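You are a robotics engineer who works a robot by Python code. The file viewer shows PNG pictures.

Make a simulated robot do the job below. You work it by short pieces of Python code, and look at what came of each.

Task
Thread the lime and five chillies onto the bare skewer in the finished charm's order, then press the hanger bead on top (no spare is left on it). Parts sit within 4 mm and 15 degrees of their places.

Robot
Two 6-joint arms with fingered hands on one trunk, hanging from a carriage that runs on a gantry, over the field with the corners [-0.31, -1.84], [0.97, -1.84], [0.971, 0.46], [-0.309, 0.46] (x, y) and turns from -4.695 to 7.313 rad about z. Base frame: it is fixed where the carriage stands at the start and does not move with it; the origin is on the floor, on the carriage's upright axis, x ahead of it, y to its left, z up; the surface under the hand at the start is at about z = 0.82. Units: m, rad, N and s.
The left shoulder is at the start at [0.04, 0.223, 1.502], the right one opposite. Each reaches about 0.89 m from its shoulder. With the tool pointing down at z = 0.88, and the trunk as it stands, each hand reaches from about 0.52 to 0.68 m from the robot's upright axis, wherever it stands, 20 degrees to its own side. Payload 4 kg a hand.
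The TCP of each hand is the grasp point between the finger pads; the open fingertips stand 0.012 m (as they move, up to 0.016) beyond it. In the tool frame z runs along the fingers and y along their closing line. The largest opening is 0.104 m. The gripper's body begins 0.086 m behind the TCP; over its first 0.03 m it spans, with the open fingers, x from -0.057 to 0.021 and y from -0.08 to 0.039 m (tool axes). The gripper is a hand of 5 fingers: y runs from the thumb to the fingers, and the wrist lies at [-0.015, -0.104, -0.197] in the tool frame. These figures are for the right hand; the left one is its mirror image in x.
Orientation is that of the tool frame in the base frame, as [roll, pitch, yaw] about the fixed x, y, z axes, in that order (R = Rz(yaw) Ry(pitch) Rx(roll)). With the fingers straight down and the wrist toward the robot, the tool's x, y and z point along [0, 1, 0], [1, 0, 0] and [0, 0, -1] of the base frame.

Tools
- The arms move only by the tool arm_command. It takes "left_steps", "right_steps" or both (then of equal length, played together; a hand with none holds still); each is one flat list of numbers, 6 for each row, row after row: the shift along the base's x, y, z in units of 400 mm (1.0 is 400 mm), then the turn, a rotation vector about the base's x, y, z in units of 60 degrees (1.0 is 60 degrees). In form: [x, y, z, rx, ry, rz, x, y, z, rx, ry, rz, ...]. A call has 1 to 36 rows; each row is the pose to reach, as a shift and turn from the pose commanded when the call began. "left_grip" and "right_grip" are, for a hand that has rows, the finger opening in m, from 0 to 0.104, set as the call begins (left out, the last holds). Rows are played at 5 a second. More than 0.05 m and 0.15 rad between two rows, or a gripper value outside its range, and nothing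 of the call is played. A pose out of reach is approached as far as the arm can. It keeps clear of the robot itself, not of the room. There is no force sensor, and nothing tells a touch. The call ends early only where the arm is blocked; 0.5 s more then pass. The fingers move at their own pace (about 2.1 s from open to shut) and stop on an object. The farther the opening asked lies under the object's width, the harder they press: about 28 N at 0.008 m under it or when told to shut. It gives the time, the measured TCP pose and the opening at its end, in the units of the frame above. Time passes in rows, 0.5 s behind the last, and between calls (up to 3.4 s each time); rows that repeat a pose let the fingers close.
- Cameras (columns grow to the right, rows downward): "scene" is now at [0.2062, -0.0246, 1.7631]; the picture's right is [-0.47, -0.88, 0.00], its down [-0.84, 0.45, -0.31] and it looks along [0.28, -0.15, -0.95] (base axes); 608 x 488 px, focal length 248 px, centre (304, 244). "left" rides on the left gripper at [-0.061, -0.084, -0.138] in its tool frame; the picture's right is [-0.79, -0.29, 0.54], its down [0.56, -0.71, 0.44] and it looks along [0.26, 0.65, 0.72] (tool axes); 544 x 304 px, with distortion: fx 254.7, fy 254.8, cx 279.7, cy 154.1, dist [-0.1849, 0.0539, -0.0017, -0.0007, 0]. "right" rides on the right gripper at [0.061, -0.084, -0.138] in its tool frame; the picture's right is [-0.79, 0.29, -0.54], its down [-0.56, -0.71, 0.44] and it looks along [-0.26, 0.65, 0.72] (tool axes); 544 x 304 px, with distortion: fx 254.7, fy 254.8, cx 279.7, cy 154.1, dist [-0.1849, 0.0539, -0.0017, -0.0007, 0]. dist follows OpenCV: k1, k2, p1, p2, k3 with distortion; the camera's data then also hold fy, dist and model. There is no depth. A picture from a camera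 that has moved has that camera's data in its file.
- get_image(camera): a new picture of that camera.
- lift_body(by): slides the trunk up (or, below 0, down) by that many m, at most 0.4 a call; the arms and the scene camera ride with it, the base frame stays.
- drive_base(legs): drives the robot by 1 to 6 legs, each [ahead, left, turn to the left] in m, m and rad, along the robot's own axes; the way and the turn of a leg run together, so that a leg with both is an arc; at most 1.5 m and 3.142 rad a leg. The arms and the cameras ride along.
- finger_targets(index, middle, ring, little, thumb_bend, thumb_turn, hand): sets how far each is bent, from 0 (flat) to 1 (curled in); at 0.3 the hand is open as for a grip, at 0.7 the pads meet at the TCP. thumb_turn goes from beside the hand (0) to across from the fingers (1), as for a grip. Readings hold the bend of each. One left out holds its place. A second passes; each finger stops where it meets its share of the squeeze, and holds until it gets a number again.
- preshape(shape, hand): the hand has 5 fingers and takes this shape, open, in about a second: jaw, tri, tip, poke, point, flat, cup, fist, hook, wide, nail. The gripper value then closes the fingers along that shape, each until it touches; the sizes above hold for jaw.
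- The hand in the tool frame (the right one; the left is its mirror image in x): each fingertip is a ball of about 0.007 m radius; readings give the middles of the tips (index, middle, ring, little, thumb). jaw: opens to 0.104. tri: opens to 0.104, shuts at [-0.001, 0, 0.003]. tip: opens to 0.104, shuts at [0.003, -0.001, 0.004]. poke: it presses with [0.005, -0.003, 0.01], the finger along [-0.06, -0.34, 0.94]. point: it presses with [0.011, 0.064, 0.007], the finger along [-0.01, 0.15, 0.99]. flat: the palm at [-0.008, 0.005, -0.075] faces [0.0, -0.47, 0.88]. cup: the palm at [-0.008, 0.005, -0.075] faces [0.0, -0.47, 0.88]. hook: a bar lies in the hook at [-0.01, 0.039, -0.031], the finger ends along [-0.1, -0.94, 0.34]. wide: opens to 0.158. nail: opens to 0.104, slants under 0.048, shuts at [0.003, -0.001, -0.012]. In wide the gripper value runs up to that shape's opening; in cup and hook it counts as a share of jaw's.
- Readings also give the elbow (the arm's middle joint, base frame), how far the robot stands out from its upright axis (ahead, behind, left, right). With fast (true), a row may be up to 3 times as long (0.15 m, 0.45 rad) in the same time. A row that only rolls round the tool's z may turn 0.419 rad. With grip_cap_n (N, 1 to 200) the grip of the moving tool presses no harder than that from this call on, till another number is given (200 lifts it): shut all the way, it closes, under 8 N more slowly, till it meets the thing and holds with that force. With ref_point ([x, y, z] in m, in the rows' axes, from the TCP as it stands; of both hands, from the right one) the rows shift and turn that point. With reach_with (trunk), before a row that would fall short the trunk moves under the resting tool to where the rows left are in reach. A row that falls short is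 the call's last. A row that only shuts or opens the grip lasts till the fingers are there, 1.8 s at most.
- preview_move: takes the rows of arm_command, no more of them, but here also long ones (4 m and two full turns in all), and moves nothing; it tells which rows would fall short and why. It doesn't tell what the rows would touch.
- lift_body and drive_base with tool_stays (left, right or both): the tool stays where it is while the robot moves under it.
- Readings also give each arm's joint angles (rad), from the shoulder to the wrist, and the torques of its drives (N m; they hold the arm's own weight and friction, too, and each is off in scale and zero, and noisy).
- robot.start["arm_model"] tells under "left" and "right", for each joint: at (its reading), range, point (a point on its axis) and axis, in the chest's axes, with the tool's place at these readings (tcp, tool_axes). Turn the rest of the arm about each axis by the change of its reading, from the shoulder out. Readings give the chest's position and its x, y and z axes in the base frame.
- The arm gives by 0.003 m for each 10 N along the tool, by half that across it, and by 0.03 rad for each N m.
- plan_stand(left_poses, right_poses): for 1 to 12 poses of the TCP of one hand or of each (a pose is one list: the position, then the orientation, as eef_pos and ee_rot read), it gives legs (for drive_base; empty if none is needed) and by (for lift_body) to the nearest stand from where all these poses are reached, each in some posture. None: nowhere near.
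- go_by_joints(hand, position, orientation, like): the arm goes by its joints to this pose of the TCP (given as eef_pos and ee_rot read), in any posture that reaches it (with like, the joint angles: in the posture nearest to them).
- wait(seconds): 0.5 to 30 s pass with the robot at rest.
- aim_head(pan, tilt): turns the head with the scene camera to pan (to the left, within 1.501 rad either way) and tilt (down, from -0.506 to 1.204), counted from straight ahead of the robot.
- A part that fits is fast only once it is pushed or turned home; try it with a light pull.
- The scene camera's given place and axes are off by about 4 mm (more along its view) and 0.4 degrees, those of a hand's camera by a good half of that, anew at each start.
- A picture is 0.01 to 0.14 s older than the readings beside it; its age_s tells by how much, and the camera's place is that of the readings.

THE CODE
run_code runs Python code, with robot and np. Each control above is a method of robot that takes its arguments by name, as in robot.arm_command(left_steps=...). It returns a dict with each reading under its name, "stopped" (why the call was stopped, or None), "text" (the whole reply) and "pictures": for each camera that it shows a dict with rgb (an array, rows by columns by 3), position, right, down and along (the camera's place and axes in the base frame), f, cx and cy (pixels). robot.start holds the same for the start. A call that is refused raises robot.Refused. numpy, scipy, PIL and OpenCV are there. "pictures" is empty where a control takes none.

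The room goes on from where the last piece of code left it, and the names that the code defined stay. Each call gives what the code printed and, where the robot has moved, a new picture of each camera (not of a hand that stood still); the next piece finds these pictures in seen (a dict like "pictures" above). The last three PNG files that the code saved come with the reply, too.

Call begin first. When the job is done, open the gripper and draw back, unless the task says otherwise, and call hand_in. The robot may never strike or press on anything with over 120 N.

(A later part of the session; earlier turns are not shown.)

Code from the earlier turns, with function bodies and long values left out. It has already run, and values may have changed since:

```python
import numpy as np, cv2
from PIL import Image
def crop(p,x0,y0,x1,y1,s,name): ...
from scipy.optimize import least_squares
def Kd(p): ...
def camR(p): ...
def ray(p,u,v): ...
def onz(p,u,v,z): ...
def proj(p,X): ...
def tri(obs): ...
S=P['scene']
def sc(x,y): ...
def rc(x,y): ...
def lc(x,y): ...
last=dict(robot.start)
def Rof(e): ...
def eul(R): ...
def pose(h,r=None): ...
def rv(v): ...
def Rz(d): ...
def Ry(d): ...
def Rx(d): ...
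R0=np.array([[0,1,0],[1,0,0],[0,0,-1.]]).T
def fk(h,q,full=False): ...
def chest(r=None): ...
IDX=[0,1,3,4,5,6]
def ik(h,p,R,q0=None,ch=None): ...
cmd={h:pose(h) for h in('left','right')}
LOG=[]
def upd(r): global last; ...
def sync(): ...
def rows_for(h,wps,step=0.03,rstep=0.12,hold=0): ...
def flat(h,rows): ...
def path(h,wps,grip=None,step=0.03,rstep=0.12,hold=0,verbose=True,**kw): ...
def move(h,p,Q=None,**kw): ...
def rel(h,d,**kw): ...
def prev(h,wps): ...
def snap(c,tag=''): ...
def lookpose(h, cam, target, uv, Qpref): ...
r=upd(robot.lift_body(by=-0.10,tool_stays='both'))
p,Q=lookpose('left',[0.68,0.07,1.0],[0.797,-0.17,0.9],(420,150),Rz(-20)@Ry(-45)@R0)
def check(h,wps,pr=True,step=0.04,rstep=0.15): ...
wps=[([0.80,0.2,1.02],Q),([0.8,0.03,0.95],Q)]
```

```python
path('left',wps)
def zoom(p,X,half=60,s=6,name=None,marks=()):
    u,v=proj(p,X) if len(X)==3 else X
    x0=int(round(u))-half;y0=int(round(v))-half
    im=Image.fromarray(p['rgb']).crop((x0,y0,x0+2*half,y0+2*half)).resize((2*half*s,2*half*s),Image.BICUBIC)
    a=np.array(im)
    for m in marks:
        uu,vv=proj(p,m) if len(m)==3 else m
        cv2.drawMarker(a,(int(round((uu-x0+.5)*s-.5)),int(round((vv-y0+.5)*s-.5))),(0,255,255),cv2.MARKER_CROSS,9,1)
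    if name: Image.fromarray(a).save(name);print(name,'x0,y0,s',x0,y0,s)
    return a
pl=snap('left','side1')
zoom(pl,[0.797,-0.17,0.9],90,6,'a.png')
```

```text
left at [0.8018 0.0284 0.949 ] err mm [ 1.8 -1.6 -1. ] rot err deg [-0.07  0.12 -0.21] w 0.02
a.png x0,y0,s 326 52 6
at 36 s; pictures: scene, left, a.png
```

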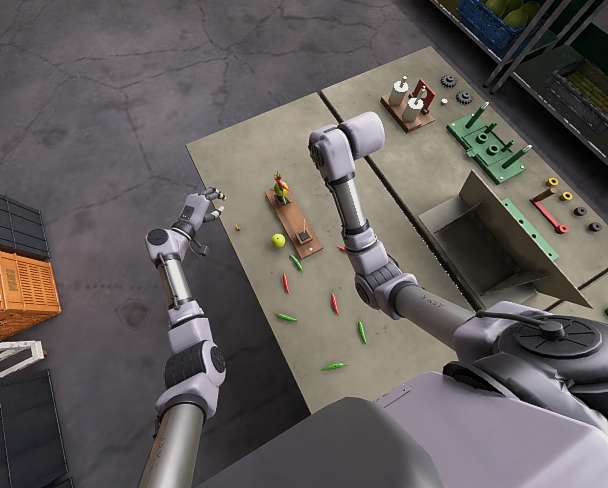

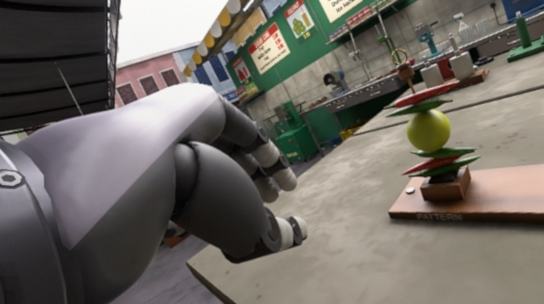

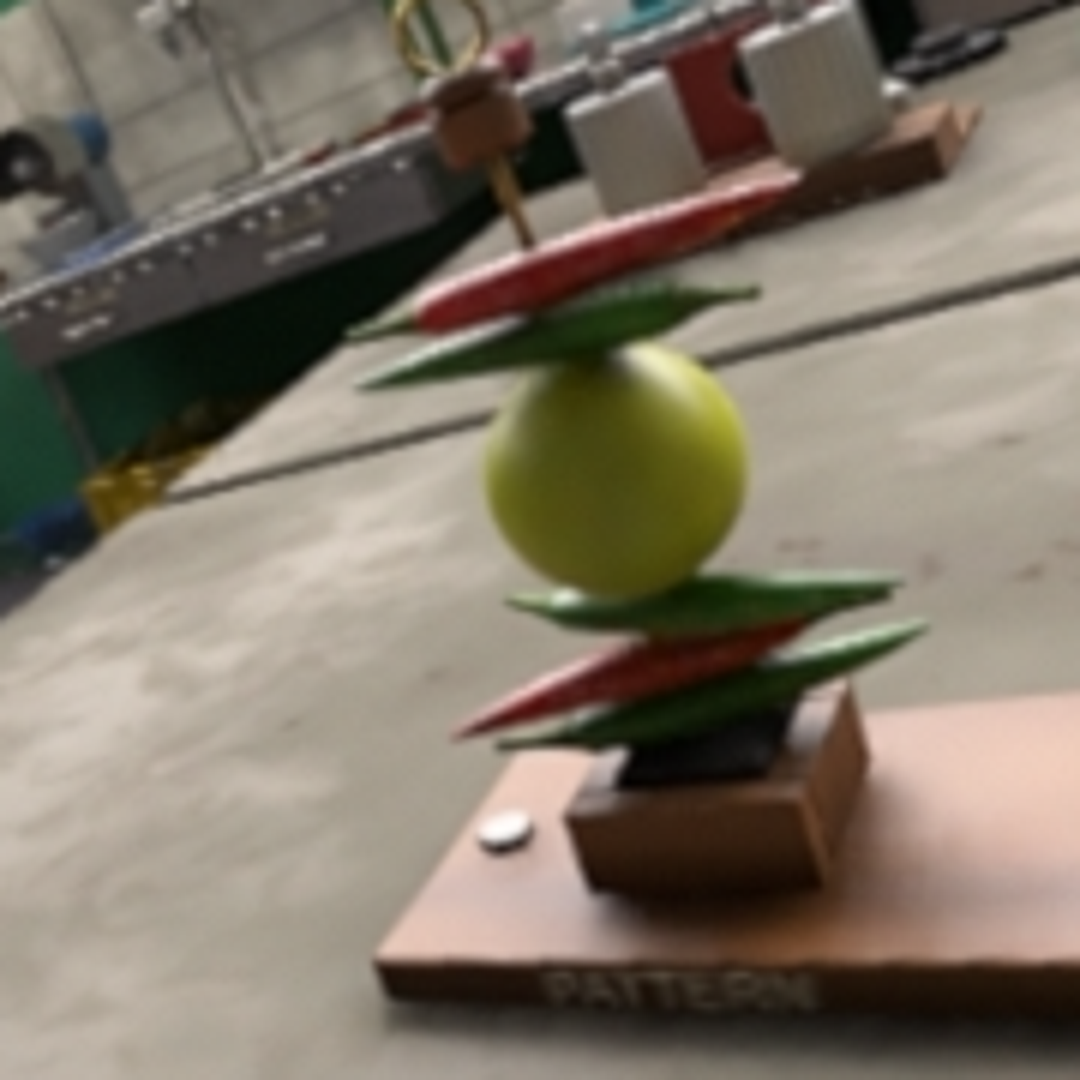

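```python
qn=np.array([0.3,0.1,0,1.6,0,-1.3,0])
for cz in (1.5,1.4,1.3):
  for z in (0.82,1.0):
    for yaw in (0,):
        print('chest',cz,'z',z,'yaw',yaw)
        for y in (-0.15,-0.27,-0.4):
            s=''
            for x in (0.3,0.35,0.4,0.45,0.5,0.55,0.6,0.65,0.7):
                q,e,m=ik('right',np.array([x,y,z]),Rz(yaw)@R0,qn,(np.array([0,0,cz]),np.eye(3)))
                s+= ('   --------    ' if e>1e-3 else ' %5.2f/%4.2f/%4.1f'%(q[1],q[3],q[5]))
            print(y,s)
```

```text
chest 1.5 z 0.82 yaw 0
-0.15  -0.31/1.49/-0.4 -0.28/1.39/-0.5 -0.26/1.28/-0.5 -0.24/1.13/-0.5 -0.21/0.93/-0.5 -0.19/0.63/-0.4   --------       --------       --------    
-0.27  -0.00/1.56/-0.5 -0.00/1.47/-0.5 -0.00/1.36/-0.6 -0.00/1.21/-0.6 -0.00/1.02/-0.5 -0.00/0.74/-0.4   --------       --------       --------    
-0.4   0.33/1.49/-0.4  0.31/1.40/-0.5  0.29/1.28/-0.5  0.26/1.12/-0.5  0.24/0.90/-0.5  0.22/0.51/-0.4   --------       --------       --------    
chest 1.5 z 1.0 yaw 0
-0.15    --------       --------       --------       --------     -0.36/1.67/-1.1 -0.31/1.50/-1.1 -0.27/1.29/-1.0 -0.23/1.03/-0.9 -0.20/0.65/-0.8
-0.27  -0.00/2.24/-1.0 -0.00/2.15/-1.1 -0.00/2.03/-1.1 -0.00/1.90/-1.2 -0.00/1.75/-1.2 -0.00/1.57/-1.1 -0.00/1.36/-1.1 -0.00/1.10/-1.0 -0.00/0.72/-0.8
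-0.4   0.72/2.12/-0.7  0.63/2.05/-0.9  0.54/1.95/-1.0  0.45/1.82/-1.0  0.39/1.67/-1.1  0.33/1.48/-1.1  0.28/1.26/-1.0  0.24/0.96/-0.9  0.21/0.26/-0.6
chest 1.4 z 0.82 yaw 0
-0.15    --------       --------     -0.37/1.71/-0.8 -0.33/1.57/-0.8 -0.29/1.42/-0.8 -0.25/1.23/-0.8 -0.22/0.98/-0.7 -0.19/0.62/-0.6   --------    
-0.27  -0.00/1.97/-0.8 -0.00/1.88/-0.9 -0.00/1.77/-0.9 -0.00/1.64/-0.9 -0.00/1.49/-0.9 -0.00/1.30/-0.9 -0.00/1.06/-0.8 -0.00/0.70/-0.6   --------    
-0.4   0.48/1.87/-0.6  0.44/1.80/-0.7  0.40/1.69/-0.8  0.35/1.56/-0.8  0.31/1.40/-0.8  0.27/1.20/-0.8  0.24/0.92/-0.7  0.21/0.26/-0.5   --------    
chest 1.4 z 1.0 yaw 0
-0.15    --------       --------       --------       --------       --------     -0.38/1.73/-1.3 -0.32/1.53/-1.3 -0.27/1.31/-1.2 -0.23/1.02/-1.1
-0.27    --------     -0.00/2.42/-1.5 -0.00/2.29/-1.5 -0.00/2.14/-1.5 -0.00/1.98/-1.5 -0.00/1.80/-1.4 -0.00/1.60/-1.4 -0.00/1.37/-1.3 -0.00/1.08/-1.1
-0.4    --------       --------      0.85/2.21/-1.1  0.65/2.08/-1.2  0.51/1.92/-1.3  0.41/1.73/-1.3  0.34/1.52/-1.3  0.28/1.27/-1.2  0.24/0.93/-1.1
chest 1.3 z 0.82 yaw 0
-0.15    --------       --------       --------       --------     -0.38/1.73/-1.1 -0.32/1.55/-1.1 -0.28/1.35/-1.1 -0.24/1.10/-1.0 -0.20/0.76/-0.8
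-0.27  -0.00/2.30/-1.1 -0.00/2.21/-1.2 -0.00/2.09/-1.2 -0.00/1.96/-1.2 -0.00/1.80/-1.2 -0.00/1.62/-1.2 -0.00/1.41/-1.1 -0.00/1.16/-1.0 -0.00/0.82/-0.9
-0.4   0.82/2.17/-0.7  0.69/2.11/-0.9  0.58/2.01/-1.0  0.49/1.88/-1.1  0.41/1.73/-1.1  0.34/1.54/-1.1  0.29/1.32/-1.1  0.25/1.04/-1.0  0.21/0.57/-0.8
chest 1.3 z 1.0 yaw 0
-0.15    --------       --------       --------       --------       --------       --------     -0.36/1.67/-1.6 -0.30/1.46/-1.5 -0.25/1.20/-1.4
-0.27    --------       --------     -0.00/2.47/-1.9 -0.00/2.30/-1.9 -0.00/2.13/-1.8 -0.00/1.95/-1.7 -0.00/1.74/-1.6 -0.00/1.52/-1.5 -0.00/1.25/-1.4
-0.4    --------       --------       --------      0.95/2.26/-1.3  0.65/2.08/-1.5  0.49/1.89/-1.6  0.39/1.67/-1.5  0.31/1.43/-1.5  0.26/1.13/-1.3
at 36 s; pictures: none, as the robot has not moved
```

```python
def base_xyh():
    c,C=chest();return c[0],c[1],np.arctan2(C[1,0],C[0,0])
def drive_to(x,y,hd=None,**kw):
    x0,y0,h0=base_xyh()
    d=Rz(-np.degrees(h0))[:2,:2]@np.array([x-x0,y-y0])
    legs=[]
    if np.linalg.norm(d)>1e-3: legs.append([float(d[0]),float(d[1]),0.0])
    if hd is not None and abs(np.radians(hd)-h0)>0.005: legs.append([0.,0.,float(np.radians(hd)-h0)])
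    r=upd(robot.drive_base(legs=legs,**kw));sync()
    print('base',np.array(base_xyh()),'L',pose('left')[0],'R',pose('right')[0]);return r
rel('left',[0,0.03,0.09])
drive_to(0.10,0.10)
print(cmd['right'])
SK=np.array([0.629,-0.169,0.965])
pics=[]
for p_,yaw in [([0.63,-0.19,1.07],0),([0.63,-0.19,1.01],0),([0.60,-0.22,1.01],0),([0.63,-0.20,1.01],35),([0.62,-0.18,1.01],-35)]:
    o=check('right',[(p_,Rz(yaw)@R0)],pr=False);print(o[-1].round(2))
    if o[:,6].max()>1e-3 or o[:,1].min()<-0.17: print('skip');continue
    move('right',p_,Rz(yaw)@R0);pics.append(snap('right','sk'))
def sheet(ps,name,cols=2):
    ims=[p['rgb'] if isinstance(p,dict) else p for p in ps]
    while len(ims)%cols: ims.append(np.zeros_like(ims[0]))
    Image.fromarray(np.vstack([np.hstack(ims[i:i+cols]) for i in range(0,len(ims),cols)])).save(name)
sheet(pics,'a.png')
zoom(pics[1],SK,40,10,'b.png',[SK])
```

```text
left at [0.8    0.0574 1.0366] err mm [ 0.  -2.6 -3.4] rot err deg [-0.02  0.23 -0.12] w 0.02
base [ 0.0985  0.1012 -0.0004] L [0.7505 0.1593 1.0375] R [ 0.6599 -0.1698  1.0764]
(array([ 0.6599, -0.1698,  1.0764]), array([[ 0.0008,  1.    ,  0.0006],
       [ 1.    , -0.0008,  0.001 ],
       [ 0.001 ,  0.0006, -1.    ]]))
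[ 0.31  0.08  1.98  0.08 -1.64  0.03  0.    0.37]
right at [ 0.6288 -0.1885  1.0697] err mm [-1.2  1.5 -0.3] rot err deg [ 0.06 -0.03 -0.05] w 0.0219
[ 0.22  0.08  1.88  0.07 -1.46  0.02  0.    0.48]
right at [ 0.6288 -0.1876  1.0116] err mm [-1.2  2.4  1.6] rot err deg [ 0.06 -0.03 -0.05] w 0.0219
[ 0.13  0.21  1.98  0.18 -1.46  0.08  0.    0.53]
right at [ 0.6    -0.2193  1.0099] err mm [ 0.   0.7 -0.1] rot err deg [ 0.06 -0.03 -0.05] w 0.0219
[ 0.27  0.32  1.82  0.66 -1.51 -0.45  0.    0.5 ]
right at [ 0.6303 -0.1998  1.0107] err mm [0.3 0.2 0.7] rot err deg [-0.31  0.04 -0.04] w 0.0219
[ 0.23 -0.16  1.8  -0.5  -1.47  0.51  0.    0.24]
right at [ 0.6195 -0.1792  1.0106] err mm [-0.5  0.8  0.6] rot err deg [-0.17 -0.14 -0.23] w 0.0219
b.png x0,y0,s 186 171 10
at 46 s; pictures: scene, right, left, a.png, b.png
```

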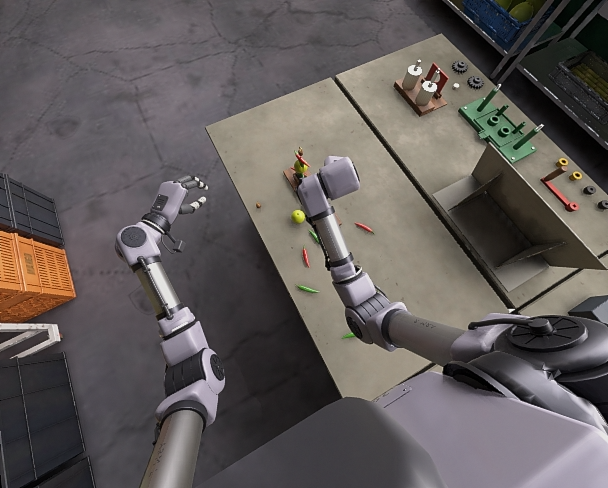

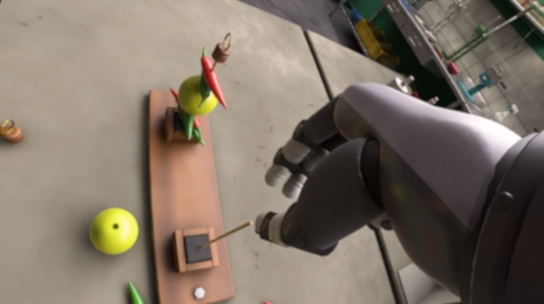

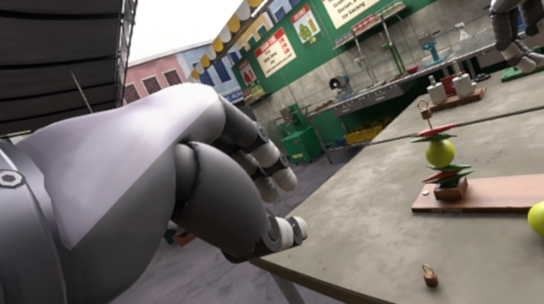

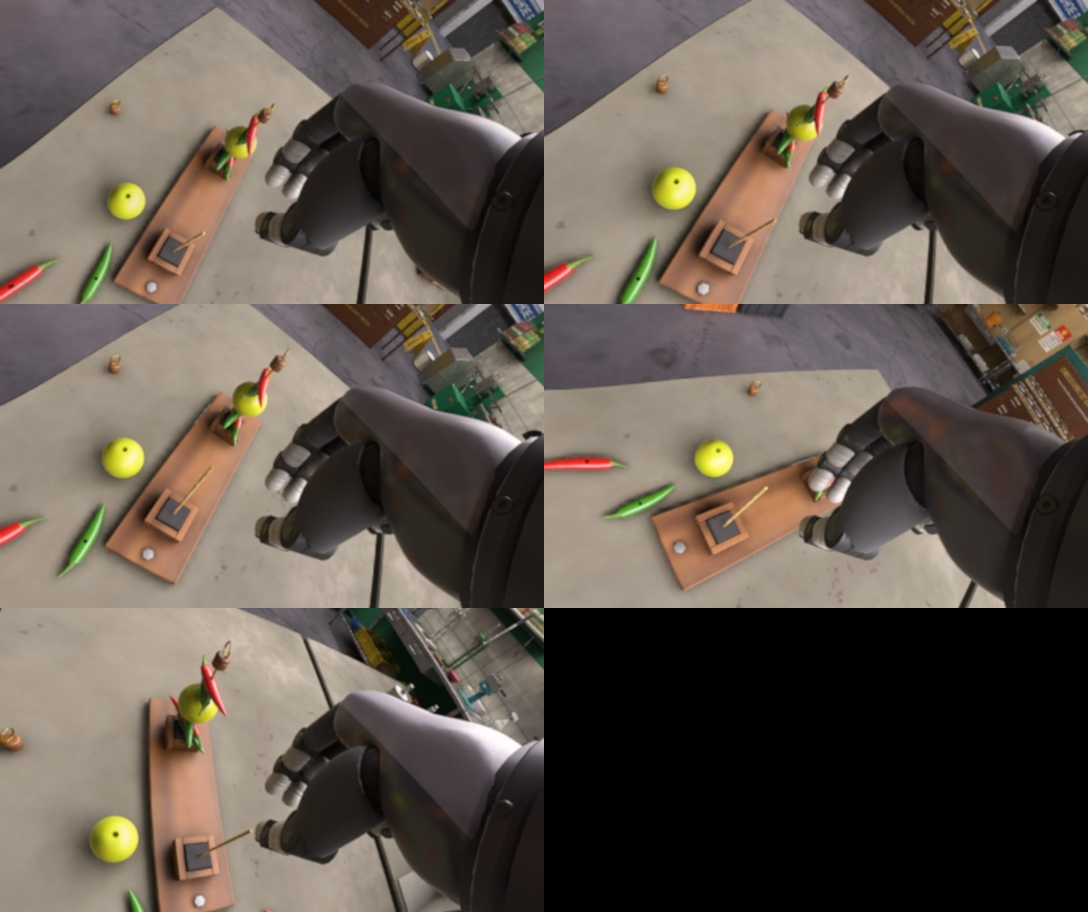

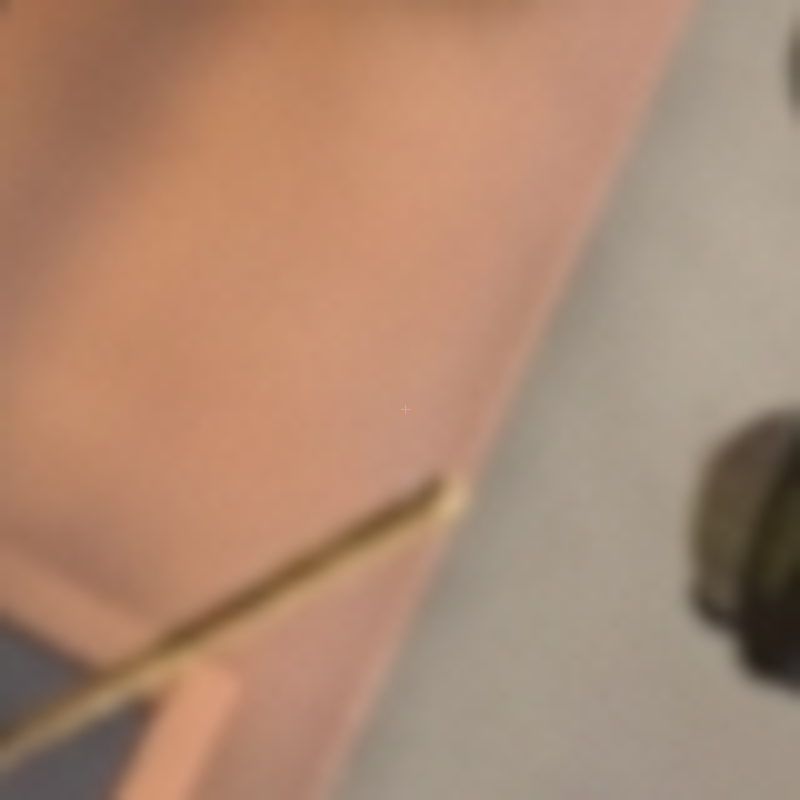

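```python
move('right',[0.62,-0.19,1.04],R0)
drive_to(-0.05,0.15)
pics2=[]
def tour(lst,tag):
    out=[]
    for p_,yaw in lst:
        o=check('right',[(p_,Rz(yaw)@R0)],pr=False)
        if o[:,6].max()>1e-3 or o[:,1].min()<-0.17: print('skip',p_,yaw,o[-1].round(2));continue
        move('right',p_,Rz(yaw)@R0);out.append(snap('right',tag))
    return out
pics2+=tour([([0.50,-0.13,0.92],0),([0.50,-0.10,0.89],0),([0.46,-0.3,0.9],0),([0.46,-0.3,1.0],0),([0.48,-0.14,1.0],30)],'ch')
drive_to(-0.20,0.22)
pics2+=tour([([0.36,-0.05,0.90],0),([0.33,-0.19,0.90],0),([0.33,-0.10,1.0],0)],'ch')
drive_to(-0.30,0.15)
pics2+=tour([([0.22,-0.22,0.90],0),([0.18,-0.10,0.90],0)],'ch')
sheet(pics2,'a.png')
```

```text
right at [ 0.6199 -0.1904  1.0397] err mm [-0.1 -0.4 -0.3] rot err deg [-0.17 -0.15 -0.05] w 0.0219
base [-0.0516  0.149   0.0008] L [0.6018 0.209  1.0365] R [ 0.4704 -0.1423  1.0401]
right at [ 0.4995 -0.1301  0.9237] err mm [-0.5 -0.1  3.7] rot err deg [-0.17 -0.15 -0.05] w 0.0219
right at [ 0.5001 -0.1005  0.8916] err mm [ 0.1 -0.5  1.6] rot err deg [-0.17 -0.03 -0.05] w 0.0219
right at [ 0.4611 -0.2997  0.9016] err mm [1.1 0.3 1.6] rot err deg [-0.06 -0.15  0.07] w 0.0219
right at [ 0.4585 -0.2984  1.0002] err mm [-1.5  1.6  0.2] rot err deg [-0.17 -0.15 -0.05] w 0.0219
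right at [ 0.4795 -0.1387  0.9995] err mm [-0.5  1.3 -0.5] rot err deg [0.12 0.24 0.21] w 0.0219
base [-0.1976  0.2216  0.0008] L [0.4542 0.2813 1.0378] R [ 0.3326 -0.0676  0.9996]
right at [ 0.3607 -0.0483  0.9016] err mm [0.7 1.7 1.6] rot err deg [-0.17  0.15  0.18] w 0.0219
right at [ 0.3302 -0.1906  0.9007] err mm [ 0.2 -0.6  0.7] rot err deg [-0.06  0.09  0.3 ] w 0.0219
right at [ 0.3308 -0.099   1.    ] err mm [0.8 1.  0. ] rot err deg [-0.29  0.09  0.3 ] w 0.0219
base [-0.2995  0.1502  0.0008] L [0.3525 0.2099 1.0356] R [ 0.2282 -0.1707  1.0001]
right at [ 0.2273 -0.2178  0.9044] err mm [7.3 2.2 4.4] rot err deg [ 0.17 -0.32 -0.05] w 0.0219
STOPPED: stopped in row 2 (right hand): the arm was blocked; the commanded pose is now the measured one
SHORT t: 67.5
left_eef_pos: [0.3519, 0.2093, 1.0385]
left_ee_rot: [2.424, 0.179, 0.725]
left_width: 0.02
left_shape: tri
left_bend: [0.63, 0.62, 0.95, 0.96, 0.63, 1.0]
left_fingertips: [[-0.0073, 0.0174, 0.0041], [0.0103, 0.0168, 0.0043], [0.0262, -0.0069, -0.0548], [0.0425, -0.01, -0.0616], [-0.0004, -0.0179, 0.0035]]
left_joint angles: [0.443, -0.04, 0.0, 1.424, 1.07, -1.002, -0.88]
left_joint torques: [15.83, -1.38, -0.41, 8.28, 0.52, 0.52, 0.02]
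left_elbow: [-0.0853, 0.3545, 1.1023]
right_eef_pos: [0.2337, -0.2145, 0.9147]
right_ee_rot: [3.135, 0.008, 1.565]
right_width: 0.0219
right_shape: tri

right at [ 0.2337 -0.2145  0.9147] err mm [  53.7 -114.5   14.7] rot err deg [-0.46 -0.38 -0.33] w 0.0219
at 67 s; pictures: scene, right, left, a.png
```

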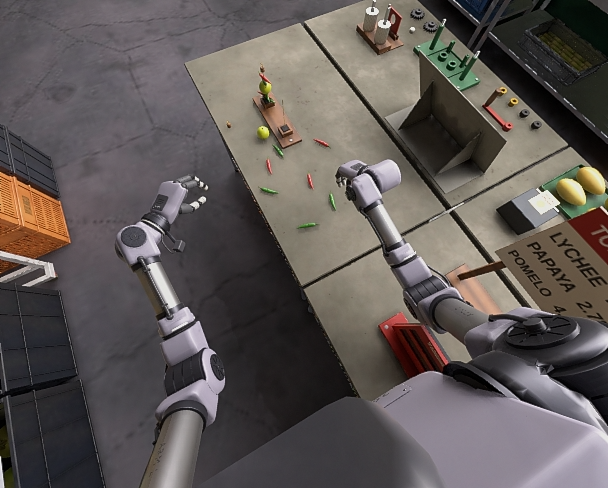

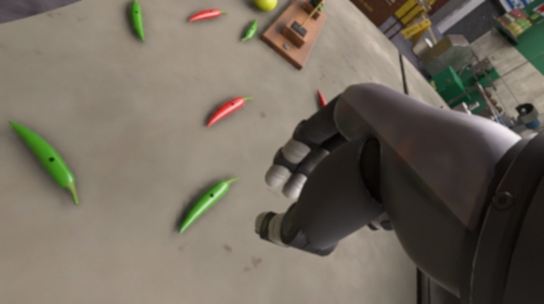

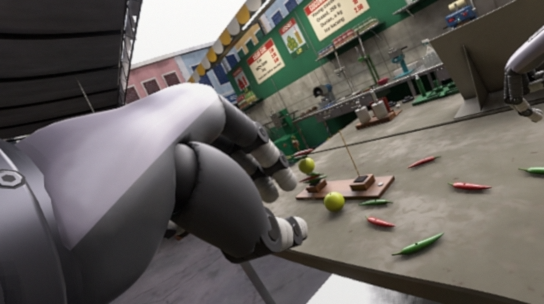

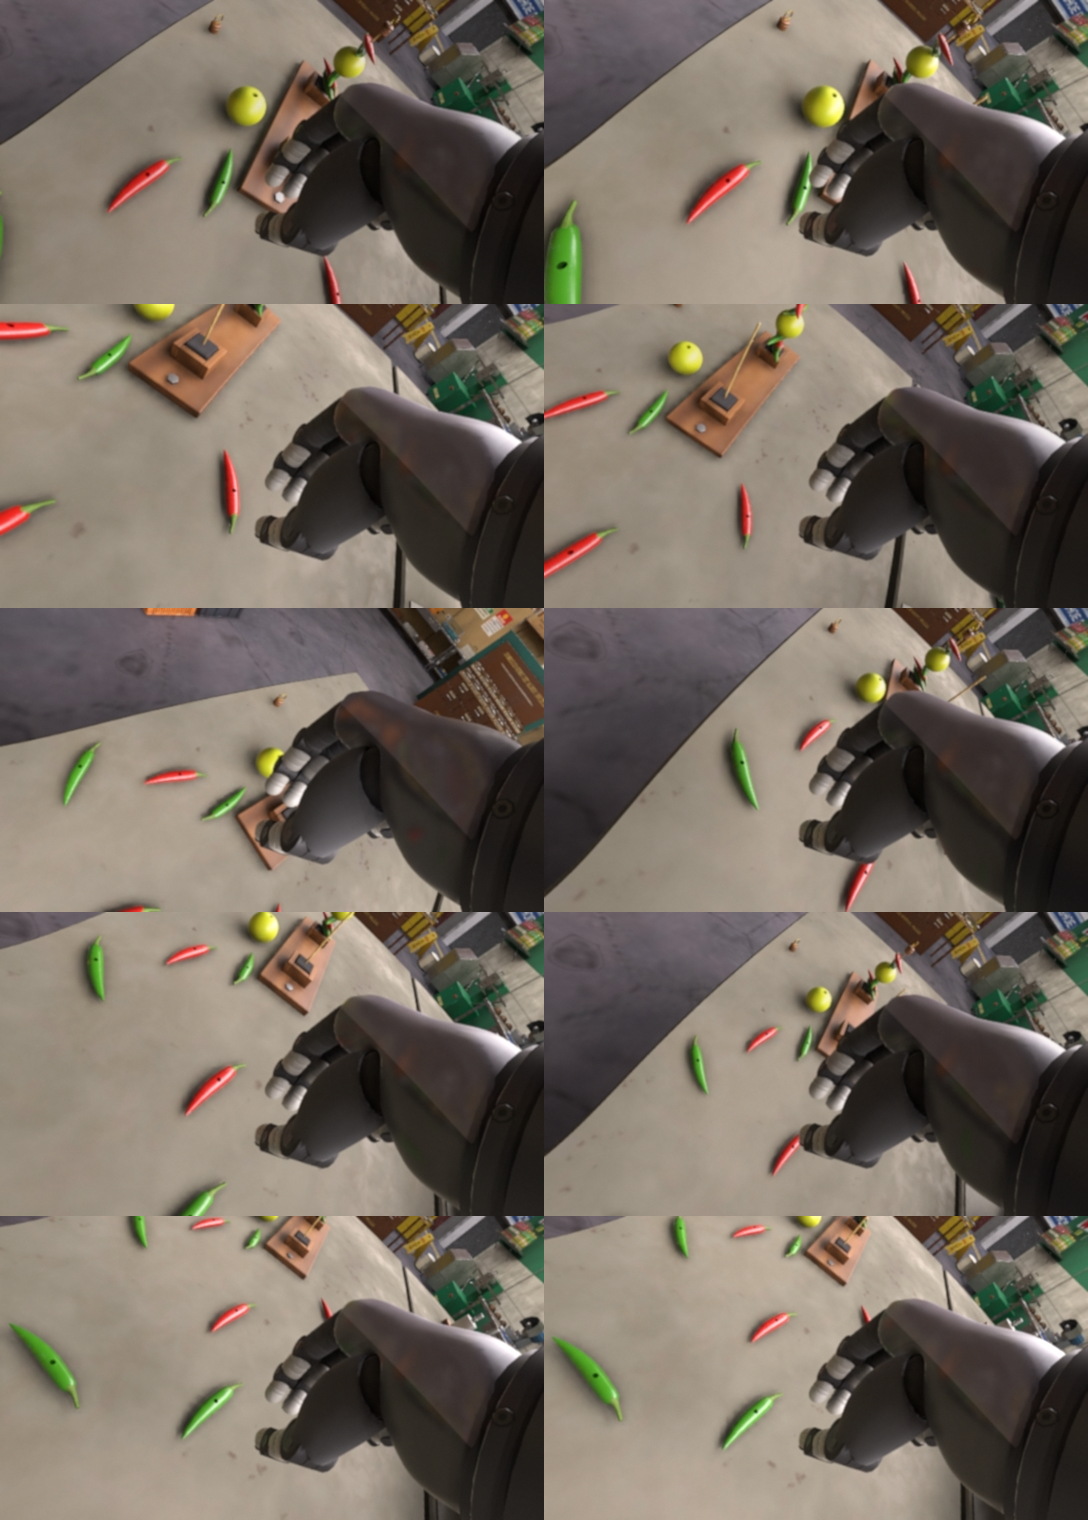

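```python
print({k:v for k,v in last.items() if k not in('pictures','text') and ('right' in k or 'chest' in k)})
ps=snap('scene','blocked')
a,b,pts=fk('right',last['right_joint angles'],True);c,C=chest();W=pts@C.T+c;print(W)
zoom(ps,(470,320),138,4,'a.png',list(W[1:]))
```

```text
{'right_eef_pos': [0.2337, -0.2145, 0.9147], 'right_ee_rot': [3.135, 0.008, 1.565], 'right_width': 0.0219, 'right_shape': 'tri', 'right_bend': [0.63, 0.62, 0.95, 0.96, 0.61, 1.0], 'right_fingertips': [[0.007, 0.0172, 0.0042], [-0.0099, 0.0179, 0.0032], [-0.0262, -0.0073, -0.0547], [-0.0414, -0.0096, -0.0626], [-0.0004, -0.0176, 0.0034]], 'right_joint angles': [0.141, 0.257, 0.0, 1.63, 0.239, -1.117, 0.019], 'right_joint torques': [10.38, 4.54, -0.6, 7.23, -1.03, 0.65, -0.04], 'right_elbow': [-0.183, -0.1582, 1.079], 'chest position': [-0.2998, 0.1501, 1.4038], 'chest axes': [[1.0, 0.0005, 0.0001], [-0.0005, 1.0, -0.0001], [-0.0001, 0.0001, 1.0]], "right joints allow a turn about the tool's z of": [2.793, -1.92], 'stopped in row 2 (right hand)': 'the arm was blocked; the commanded pose is now the measured one'}
[[-0.2597 -0.0022  1.4038]
 [-0.2597 -0.0729  1.4038]
 [-0.2457 -0.0991  1.305 ]
 [-0.1829 -0.1603  1.0786]
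 [-0.0801 -0.1665  1.0694]
 [ 0.1265 -0.2258  1.1121]
 [ 0.1599 -0.2263  1.0684]]
a.png x0,y0,s 332 182 4
at 67 s; pictures: a.png
```

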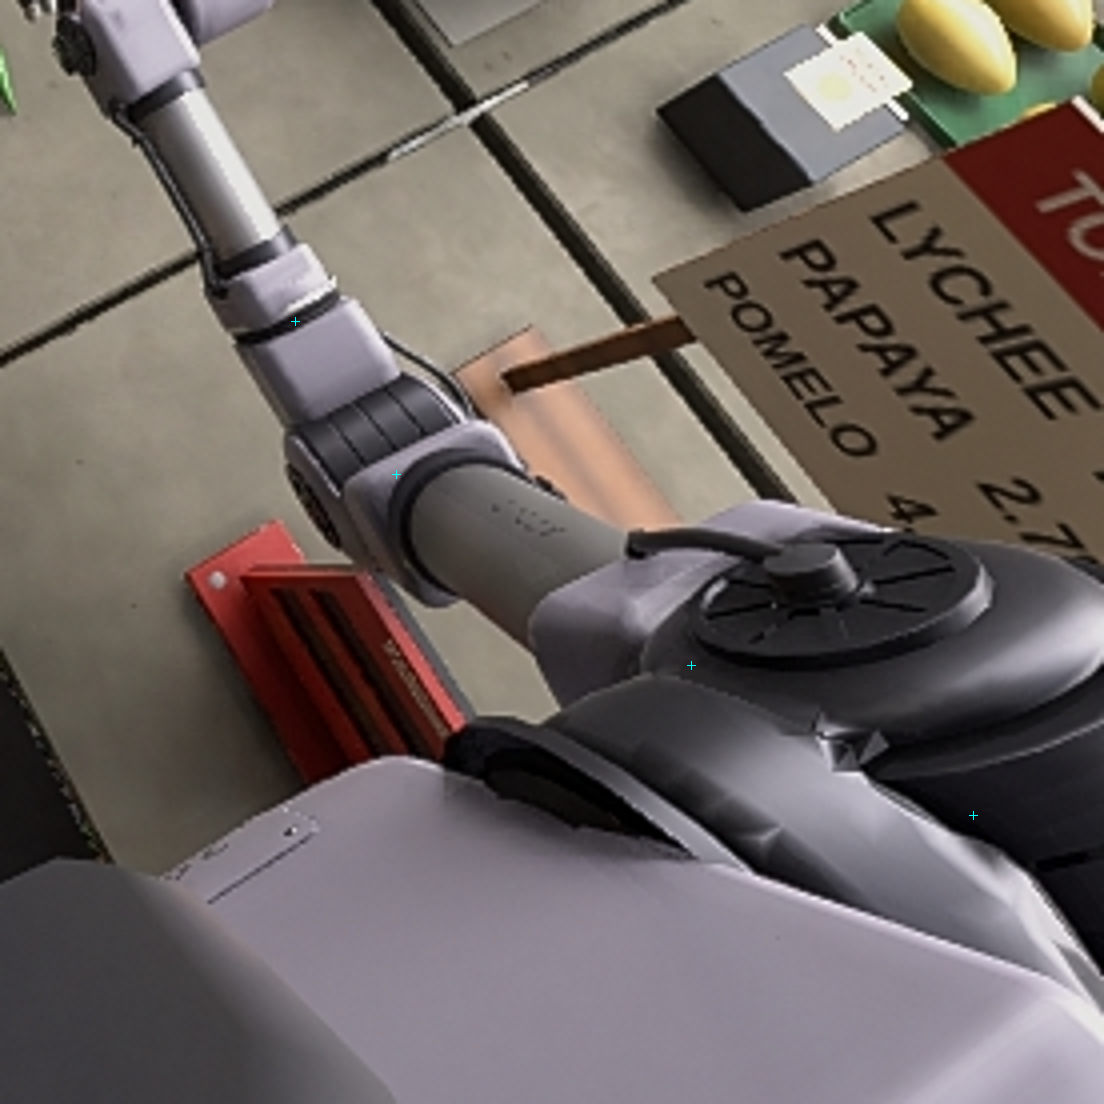

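```python
r=upd(robot.lift_body(by=0.12));sync();print(r['right_joint torques'],r['right_elbow'],pose('right')[0])
ps2=snap('scene','after')
zoom(ps2,(470,320),138,4,'a.png')
```

```text
[11.34, 4.97, -0.14, 7.84, -1.0, 0.5, 0.01] [-0.1837, -0.1607, 1.1966] [ 0.2326 -0.2126  1.0349]
a.png x0,y0,s 332 182 4
at 69 s; pictures: scene, right, left, a.png
```

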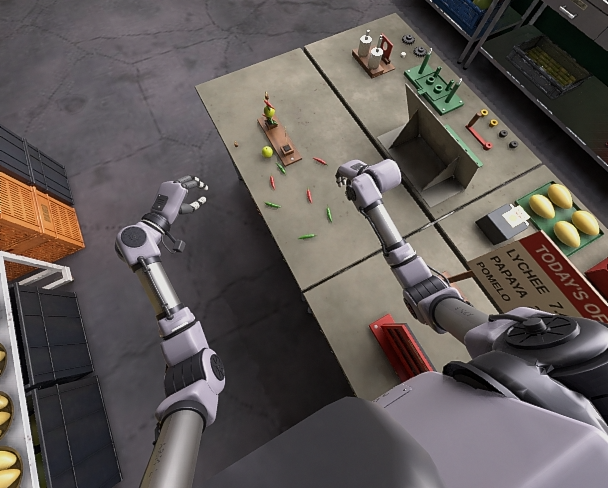

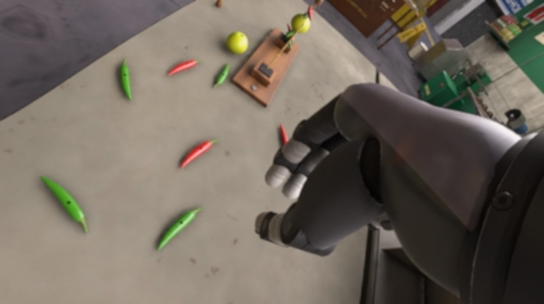

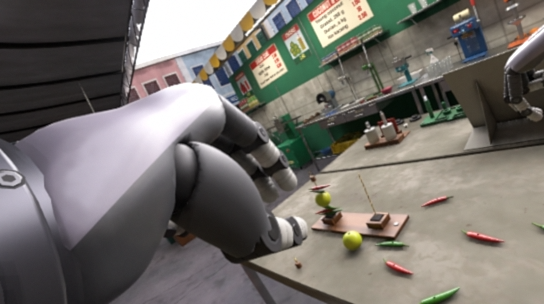

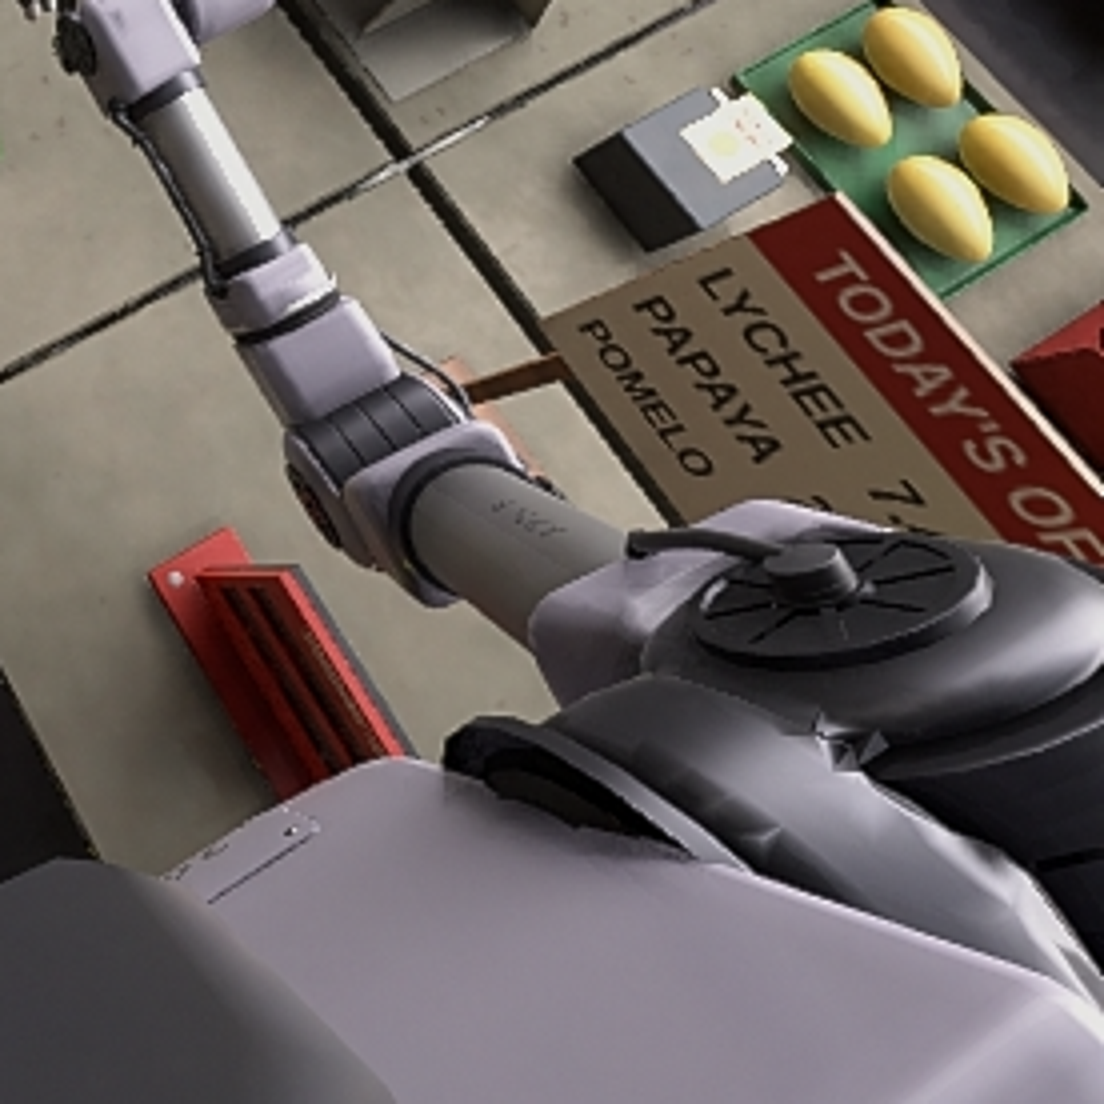

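```python
def z4(x,y): return (332+x/4,182+y/4)
print('rack top',tri([(ps,*z4(365,568)),(ps2,*z4(298,566))]))
print('rack base',onz(ps2,*z4(150,572),0.81),onz(ps2,*z4(228,527),0.81))
print('sign bottom corner',tri([(ps,*z4(654,277)),(ps2,*z4(546,320))]))
print('sign top corner',tri([(ps,*z4(1075,100)),(ps2,*z4(836,195))]))
print('bracket top',tri([(S,423,154),(ps2,404,84)]),tri([(S,512,260),(ps2,480,165)]))
drive_to(0.1,0.15)
ims=[]
for pan,tilt in[(1.5,0.7),(0.6,0.7),(-0.6,0.7),(-1.5,0.7)]:
    upd(robot.aim_head(pan=pan,tilt=tilt));ims.append(snap('scene','room'))
sheet(ims,'a.png')
upd(robot.aim_head(pan=-0.3,tilt=1.1));
```

```text
rack top (array([-0.2464, -0.1723,  0.9356]), array([0.0012, 0.0012]))
rack base [-0.2072 -0.0918  0.81  ] [-0.2077 -0.179   0.81  ]
sign bottom corner (array([-0.1711, -0.4338,  1.0083]), array([0.0002, 0.0002]))
sign top corner (array([-0.1667, -0.4457,  1.2592]), array([0.0003, 0.0003]))
bracket top (array([ 0.4944, -0.619 ,  1.0837]), array([0.0018, 0.0018])) (array([ 0.0816, -0.6392,  1.0727]), array([0.002, 0.002]))
base [ 0.1037  0.1475 -0.0134] L [0.758  0.1989 1.158 ] R [ 0.633  -0.2226  1.0354]
at 81 s; pictures: scene, right, left, a.png
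```

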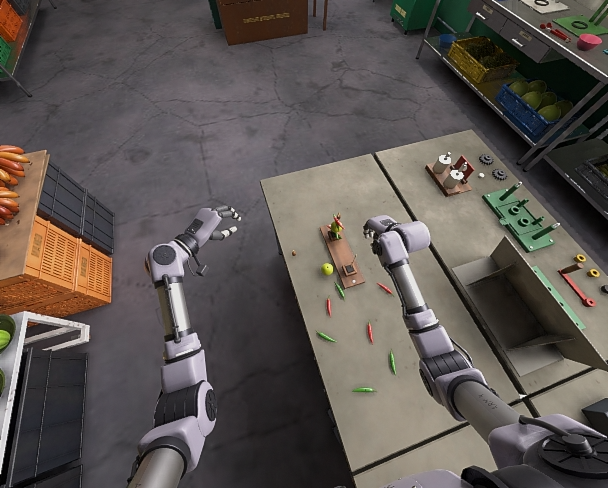

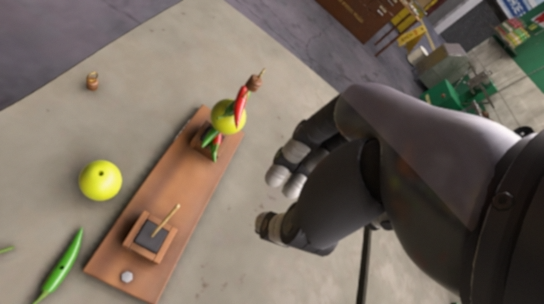

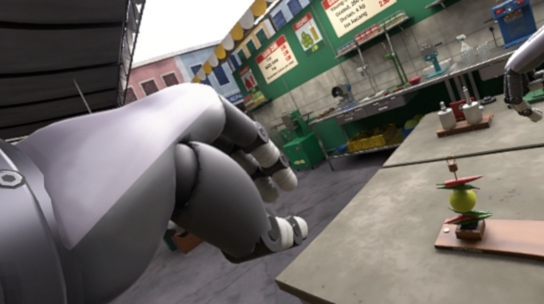

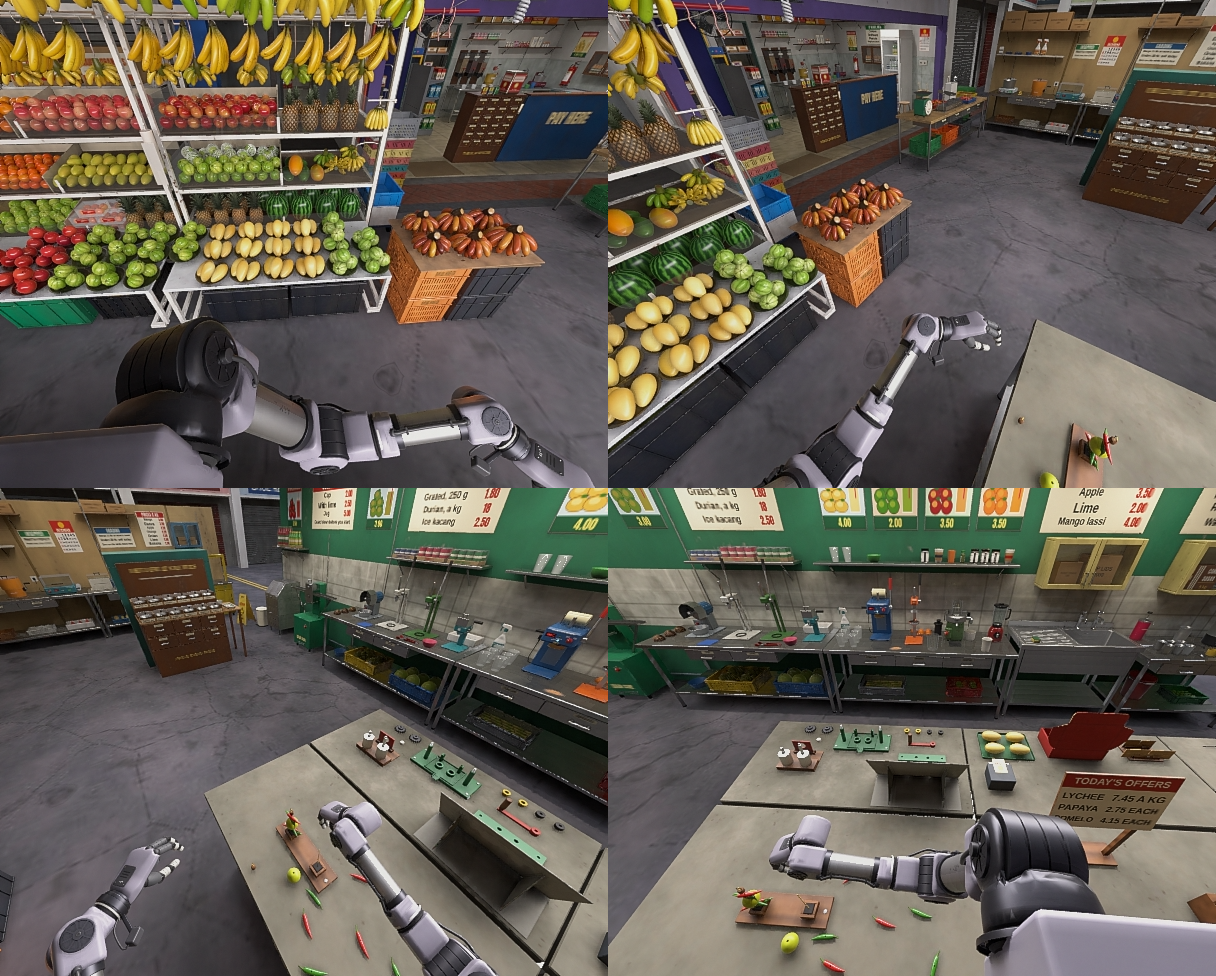

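```python
from scipy import ndimage as ndi
RP=[p for p in LOG if p['cam']=='right' and p['tag'] in('start','fw','sk','ch')]
RP.append(snap('right','sk'))
print(len(RP))
def darkblob(p,uv,win=6,rad=3.0):
    im=p['rgb'].astype(float);g=im[...,:2].max(2)
    H,W_=g.shape;u,v=int(round(uv[0])),int(round(uv[1]))
    if not(6<=u<W_-6 and 6<=v<H-6): return None
    s=max(1.0,rad/2)
    dog=ndi.gaussian_filter(g,s*2.0)-ndi.gaussian_filter(g,s*0.8)
    sat=im.max(2)-im.min(2);sat=ndi.gaussian_filter(sat,rad*1.2)
    sc_=dog*(sat>35)
    x0,x1,y0,y1=max(u-win,2),min(u+win+1,W_-2),max(v-win,2),min(v+win+1,H-2)
    sub=sc_[y0:y1,x0:x1];j,i=np.unravel_index(sub.argmax(),sub.shape)
    if sub.max()<6: return None
    u,v=x0+i,y0+j
    yy,xx=np.mgrid[:H,:W_];c=np.array([u,v],float)
    for it in range(4):
        m=(xx-c[0])**2+(yy-c[1])**2<(rad*1.3)**2
        lo=g[m].min();hi=np.percentile(g[m],70)
        w=np.clip(lo+0.75*(hi-lo)-g,0,None)*m
        c=np.array([(w*xx).sum(),(w*yy).sum()])/w.sum()
    return c
ch=pics2
init={}
def T(l): return tri([(ch[i],u,v) for i,u,v in l])
init['r2']=T([(0,147,175),(1,183,181),(4,180,166),(6,194,40)])
init['g1']=T([(0,222,182),(1,263,187),(2,110,49),(4,226,194)])
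init['r1']=T([(2,234,186),(3,204,213)])
init['r3']=T([(6,219,167),(8,233,96),(3,27,248)])
init['g2']=T([(1,18,265),(4,82,157),(5,199,157),(6,96,48)])
init['g3']=T([(8,215,187),(9,213,195)])
init['g4']=T([(8,53,146),(9,52,159)])
init['limehole']=T([(0,255,95),(1,290,95),(3,145,44)])
for k,v in init.items(): print(k,v)
```

```text
18
r2 (array([ 0.512 , -0.041 ,  0.8225]), array([0.0011, 0.0009, 0.0037, 0.0021]))
g1 (array([ 0.5453, -0.1052,  0.832 ]), array([0.0016, 0.0023, 0.0025, 0.0049]))
r1 (array([ 0.4989, -0.2856,  0.8262]), array([0.0011, 0.0011]))
r3 (array([ 0.3749, -0.1534,  0.824 ]), array([0.0019, 0.0018, 0.0006]))
g2 (array([0.4063, 0.011 , 0.8296]), array([0.0008, 0.0043, 0.0035, 0.0017]))
g3 (array([ 0.2898, -0.1969,  0.7637]), array([0.001, 0.001]))
g4 (array([ 0.2094, -0.0564,  0.8192]), array([0.0001, 0.0001]))
limehole (array([ 0.6478, -0.0848,  0.8613]), array([0.0002, 0.001 , 0.0008]))
at 81 s; pictures: none, as the robot has not moved
```

```python
PT={k:v[0].copy() for k,v in init.items()}
PT['g3']=onz(ch[8],215,187,0.825)
# mask of the own hand in the right picture
hm=np.zeros((304,544),np.uint8)
cv2.fillPoly(hm,[np.array([(250,210),(262,180),(270,150),(295,115),(345,78),(400,85),(544,120),(544,304),(330,304),(330,262),(280,255),(250,240)])],1)
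def limefit(p,uv,R=0.0215,X=None):
    im=p['rgb'].astype(float);y=(im[...,0]+im[...,1])/2-im[...,2]+ (im[...,1]-im[...,0])*1.0
    m=(y>55)&(im[...,0]>0.7*im[...,1])&(im[...,1]>0.9*im[...,0])
    m=ndi.binary_fill_holes(ndi.binary_opening(m,iterations=1));lab,n=ndi.label(m)
    u,v=int(uv[0]),int(uv[1])
    if not(0<=u<544 and 0<=v<304) or lab[v,u]==0: return None
    mm=lab==lab[v,u]
    c=max(cv2.findContours(mm.astype(np.uint8),cv2.RETR_EXTERNAL,cv2.CHAIN_APPROX_NONE)[0],key=len)[:,0].astype(float)
    c=c[(c[:,0]>1)&(c[:,1]>1)&(c[:,0]<542)&(c[:,1]<302)]
    K,d=Kd(p);xy=cv2.undistortPointsIter(c[:,None],K,d,None,None,(3,100,1e-9))[:,0]
    r=np.c_[xy,np.ones(len(xy))];r/=np.linalg.norm(r,axis=1)[:,None]
    def f(x):
        a=np.array([x[0],x[1],1]);a/=np.linalg.norm(a);return (np.arccos(r@a)-x[2])*255
    s=least_squares(f,[*xy.mean(0),0.08],loss='cauchy',f_scale=0.5)
    uvc=cv2.projectPoints(np.array([[s.x[0],s.x[1],1.]]),np.zeros(3),np.zeros(3),K,d)[0].ravel()
    return uvc,s.x[2],np.median(abs(s.fun))
OBS=[];tiles=[]
for i,p in enumerate(RP):
    for k,X in PT.items():
        if (X-p['position'])@p['along']<0.05: continue
        d_=(X-p['position']);d_/=np.linalg.norm(d_)
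        if d_@p['along']<0.6: continue
        uv=proj(p,X)
        if not(8<uv[0]<536 and 8<uv[1]<296) or hm[int(uv[1]),int(uv[0])]: continue
        dist=np.linalg.norm(X-p['position'])
        if dist>0.45: continue
        c=darkblob(p,uv,5,max(2.0,0.0025*255/dist))
        if c is None: continue
        OBS.append((i,k,c));a=zoom(p,c,10,5,None,[c]);cv2.putText(a,f'{len(OBS)-1} {k}',(2,12),0,0.4,(255,255,255));tiles.append(a)
sheet(tiles,'a.png',10)
```

```text
at 81 s; pictures: a.png
```

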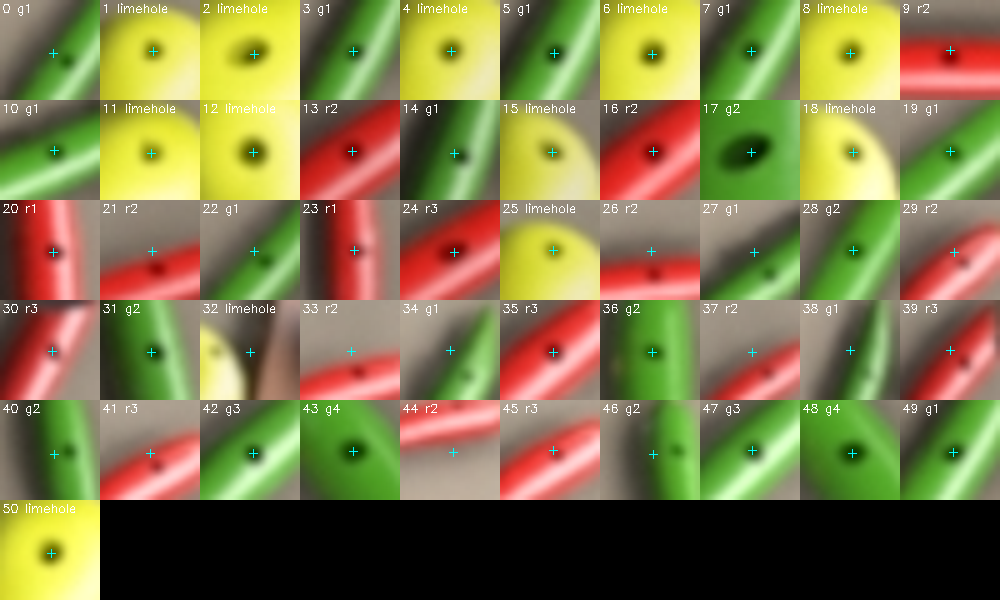

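```python
def blob(p,uv,chn,sig,win=5,sign=1,up=8):
    u,v=int(round(uv[0])),int(round(uv[1]));h=win+int(4*sig)+2
    im=np.pad(p['rgb'].astype(np.float32),((h+10,h+10),(h+10,h+10),(0,0)),mode='edge')[v+10:v+2*h+11,u+10:u+2*h+11]
    g=(im@np.array(chn,np.float32))
    g=cv2.resize(g,None,fx=up,fy=up,interpolation=cv2.INTER_CUBIC)*sign
    s=sig*up
    a=ndi.gaussian_filter(g,s,order=(0,2));b=ndi.gaussian_filter(g,s,order=(2,0));c=ndi.gaussian_filter(g,s,order=(1,1))
    lm=((a+b)/2-np.sqrt(((a-b)/2)**2+c*c))*s*s
    lo,hi=(h-win)*up,(h+win+1)*up;sub=lm[lo:hi,lo:hi]
    # centroid of the peak
    j,i=np.unravel_index(sub.argmax(),sub.shape)
    lab,n=ndi.label(lm>0.6*sub.max());m=lab==lab[j+lo,i+lo]
    if sub.max()<=0: return None,0
    cj,ci=ndi.center_of_mass(m*(lm-0.6*sub.max()))
    return np.array([u-h+(ci+.5)/up-.5,v-h+(cj+.5)/up-.5]),sub.max()
CH={'r':(1,0,0),'g':(0,1,0),'l':(.5,.5,0)}
PT['screw']=tri([(pics[0],152,287),(pics[1],159,288),(pics[2],149,250),(pics[3],136,244),(pics[4],199,293)])[0]
PT['lime']=np.array([0.648,-0.083,0.84]);PT['reflime']=np.array([0.796,-0.17,0.90])
print(PT['screw'])
OBS=[];tiles=[];LR=[]
for i,p in enumerate(RP):
    for k,X in PT.items():
        d_=(X-p['position']);dist=np.linalg.norm(d_);d_/=dist
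        if d_@p['along']<0.6: continue
        uv=proj(p,X)
        if not(8<uv[0]<536 and 8<uv[1]<296) or hm[int(uv[1]),int(uv[0])]: continue
        if k in('lime','reflime'):
            o=limefit(p,uv)
            if o is None or o[2]>0.35: continue
            c=o[0];LR.append((k,o[1]*dist));st=o[2]
        elif k=='screw':
            c,st=blob(p,uv,(-.5,0,1),0.0035*255/dist,6,-1)
        else:
            if dist>0.42: continue
            c,st=blob(p,uv,CH[k[0]],max(1.1,0.0013*255/dist),6)
            if st<3: continue
        if c is None: continue
        OBS.append((i,k,c));a=zoom(p,c,25 if k in('lime','reflime') else 10,2 if k in('lime','reflime') else 5,None,[c]);cv2.putText(a,f'{len(OBS)-1} {k} {st:.0f}',(2,12),0,0.4,(255,255,255));tiles.append(a)
sheet(tiles,'a.png',11);print(np.median([r for k,r in LR if k=='lime']),np.median([r for k,r in LR if k!='lime']))
```

```text
[ 0.5661 -0.1696  0.8418]
0.0239536614526127 0.019529293985281033
at 81 s; pictures: a.png
```

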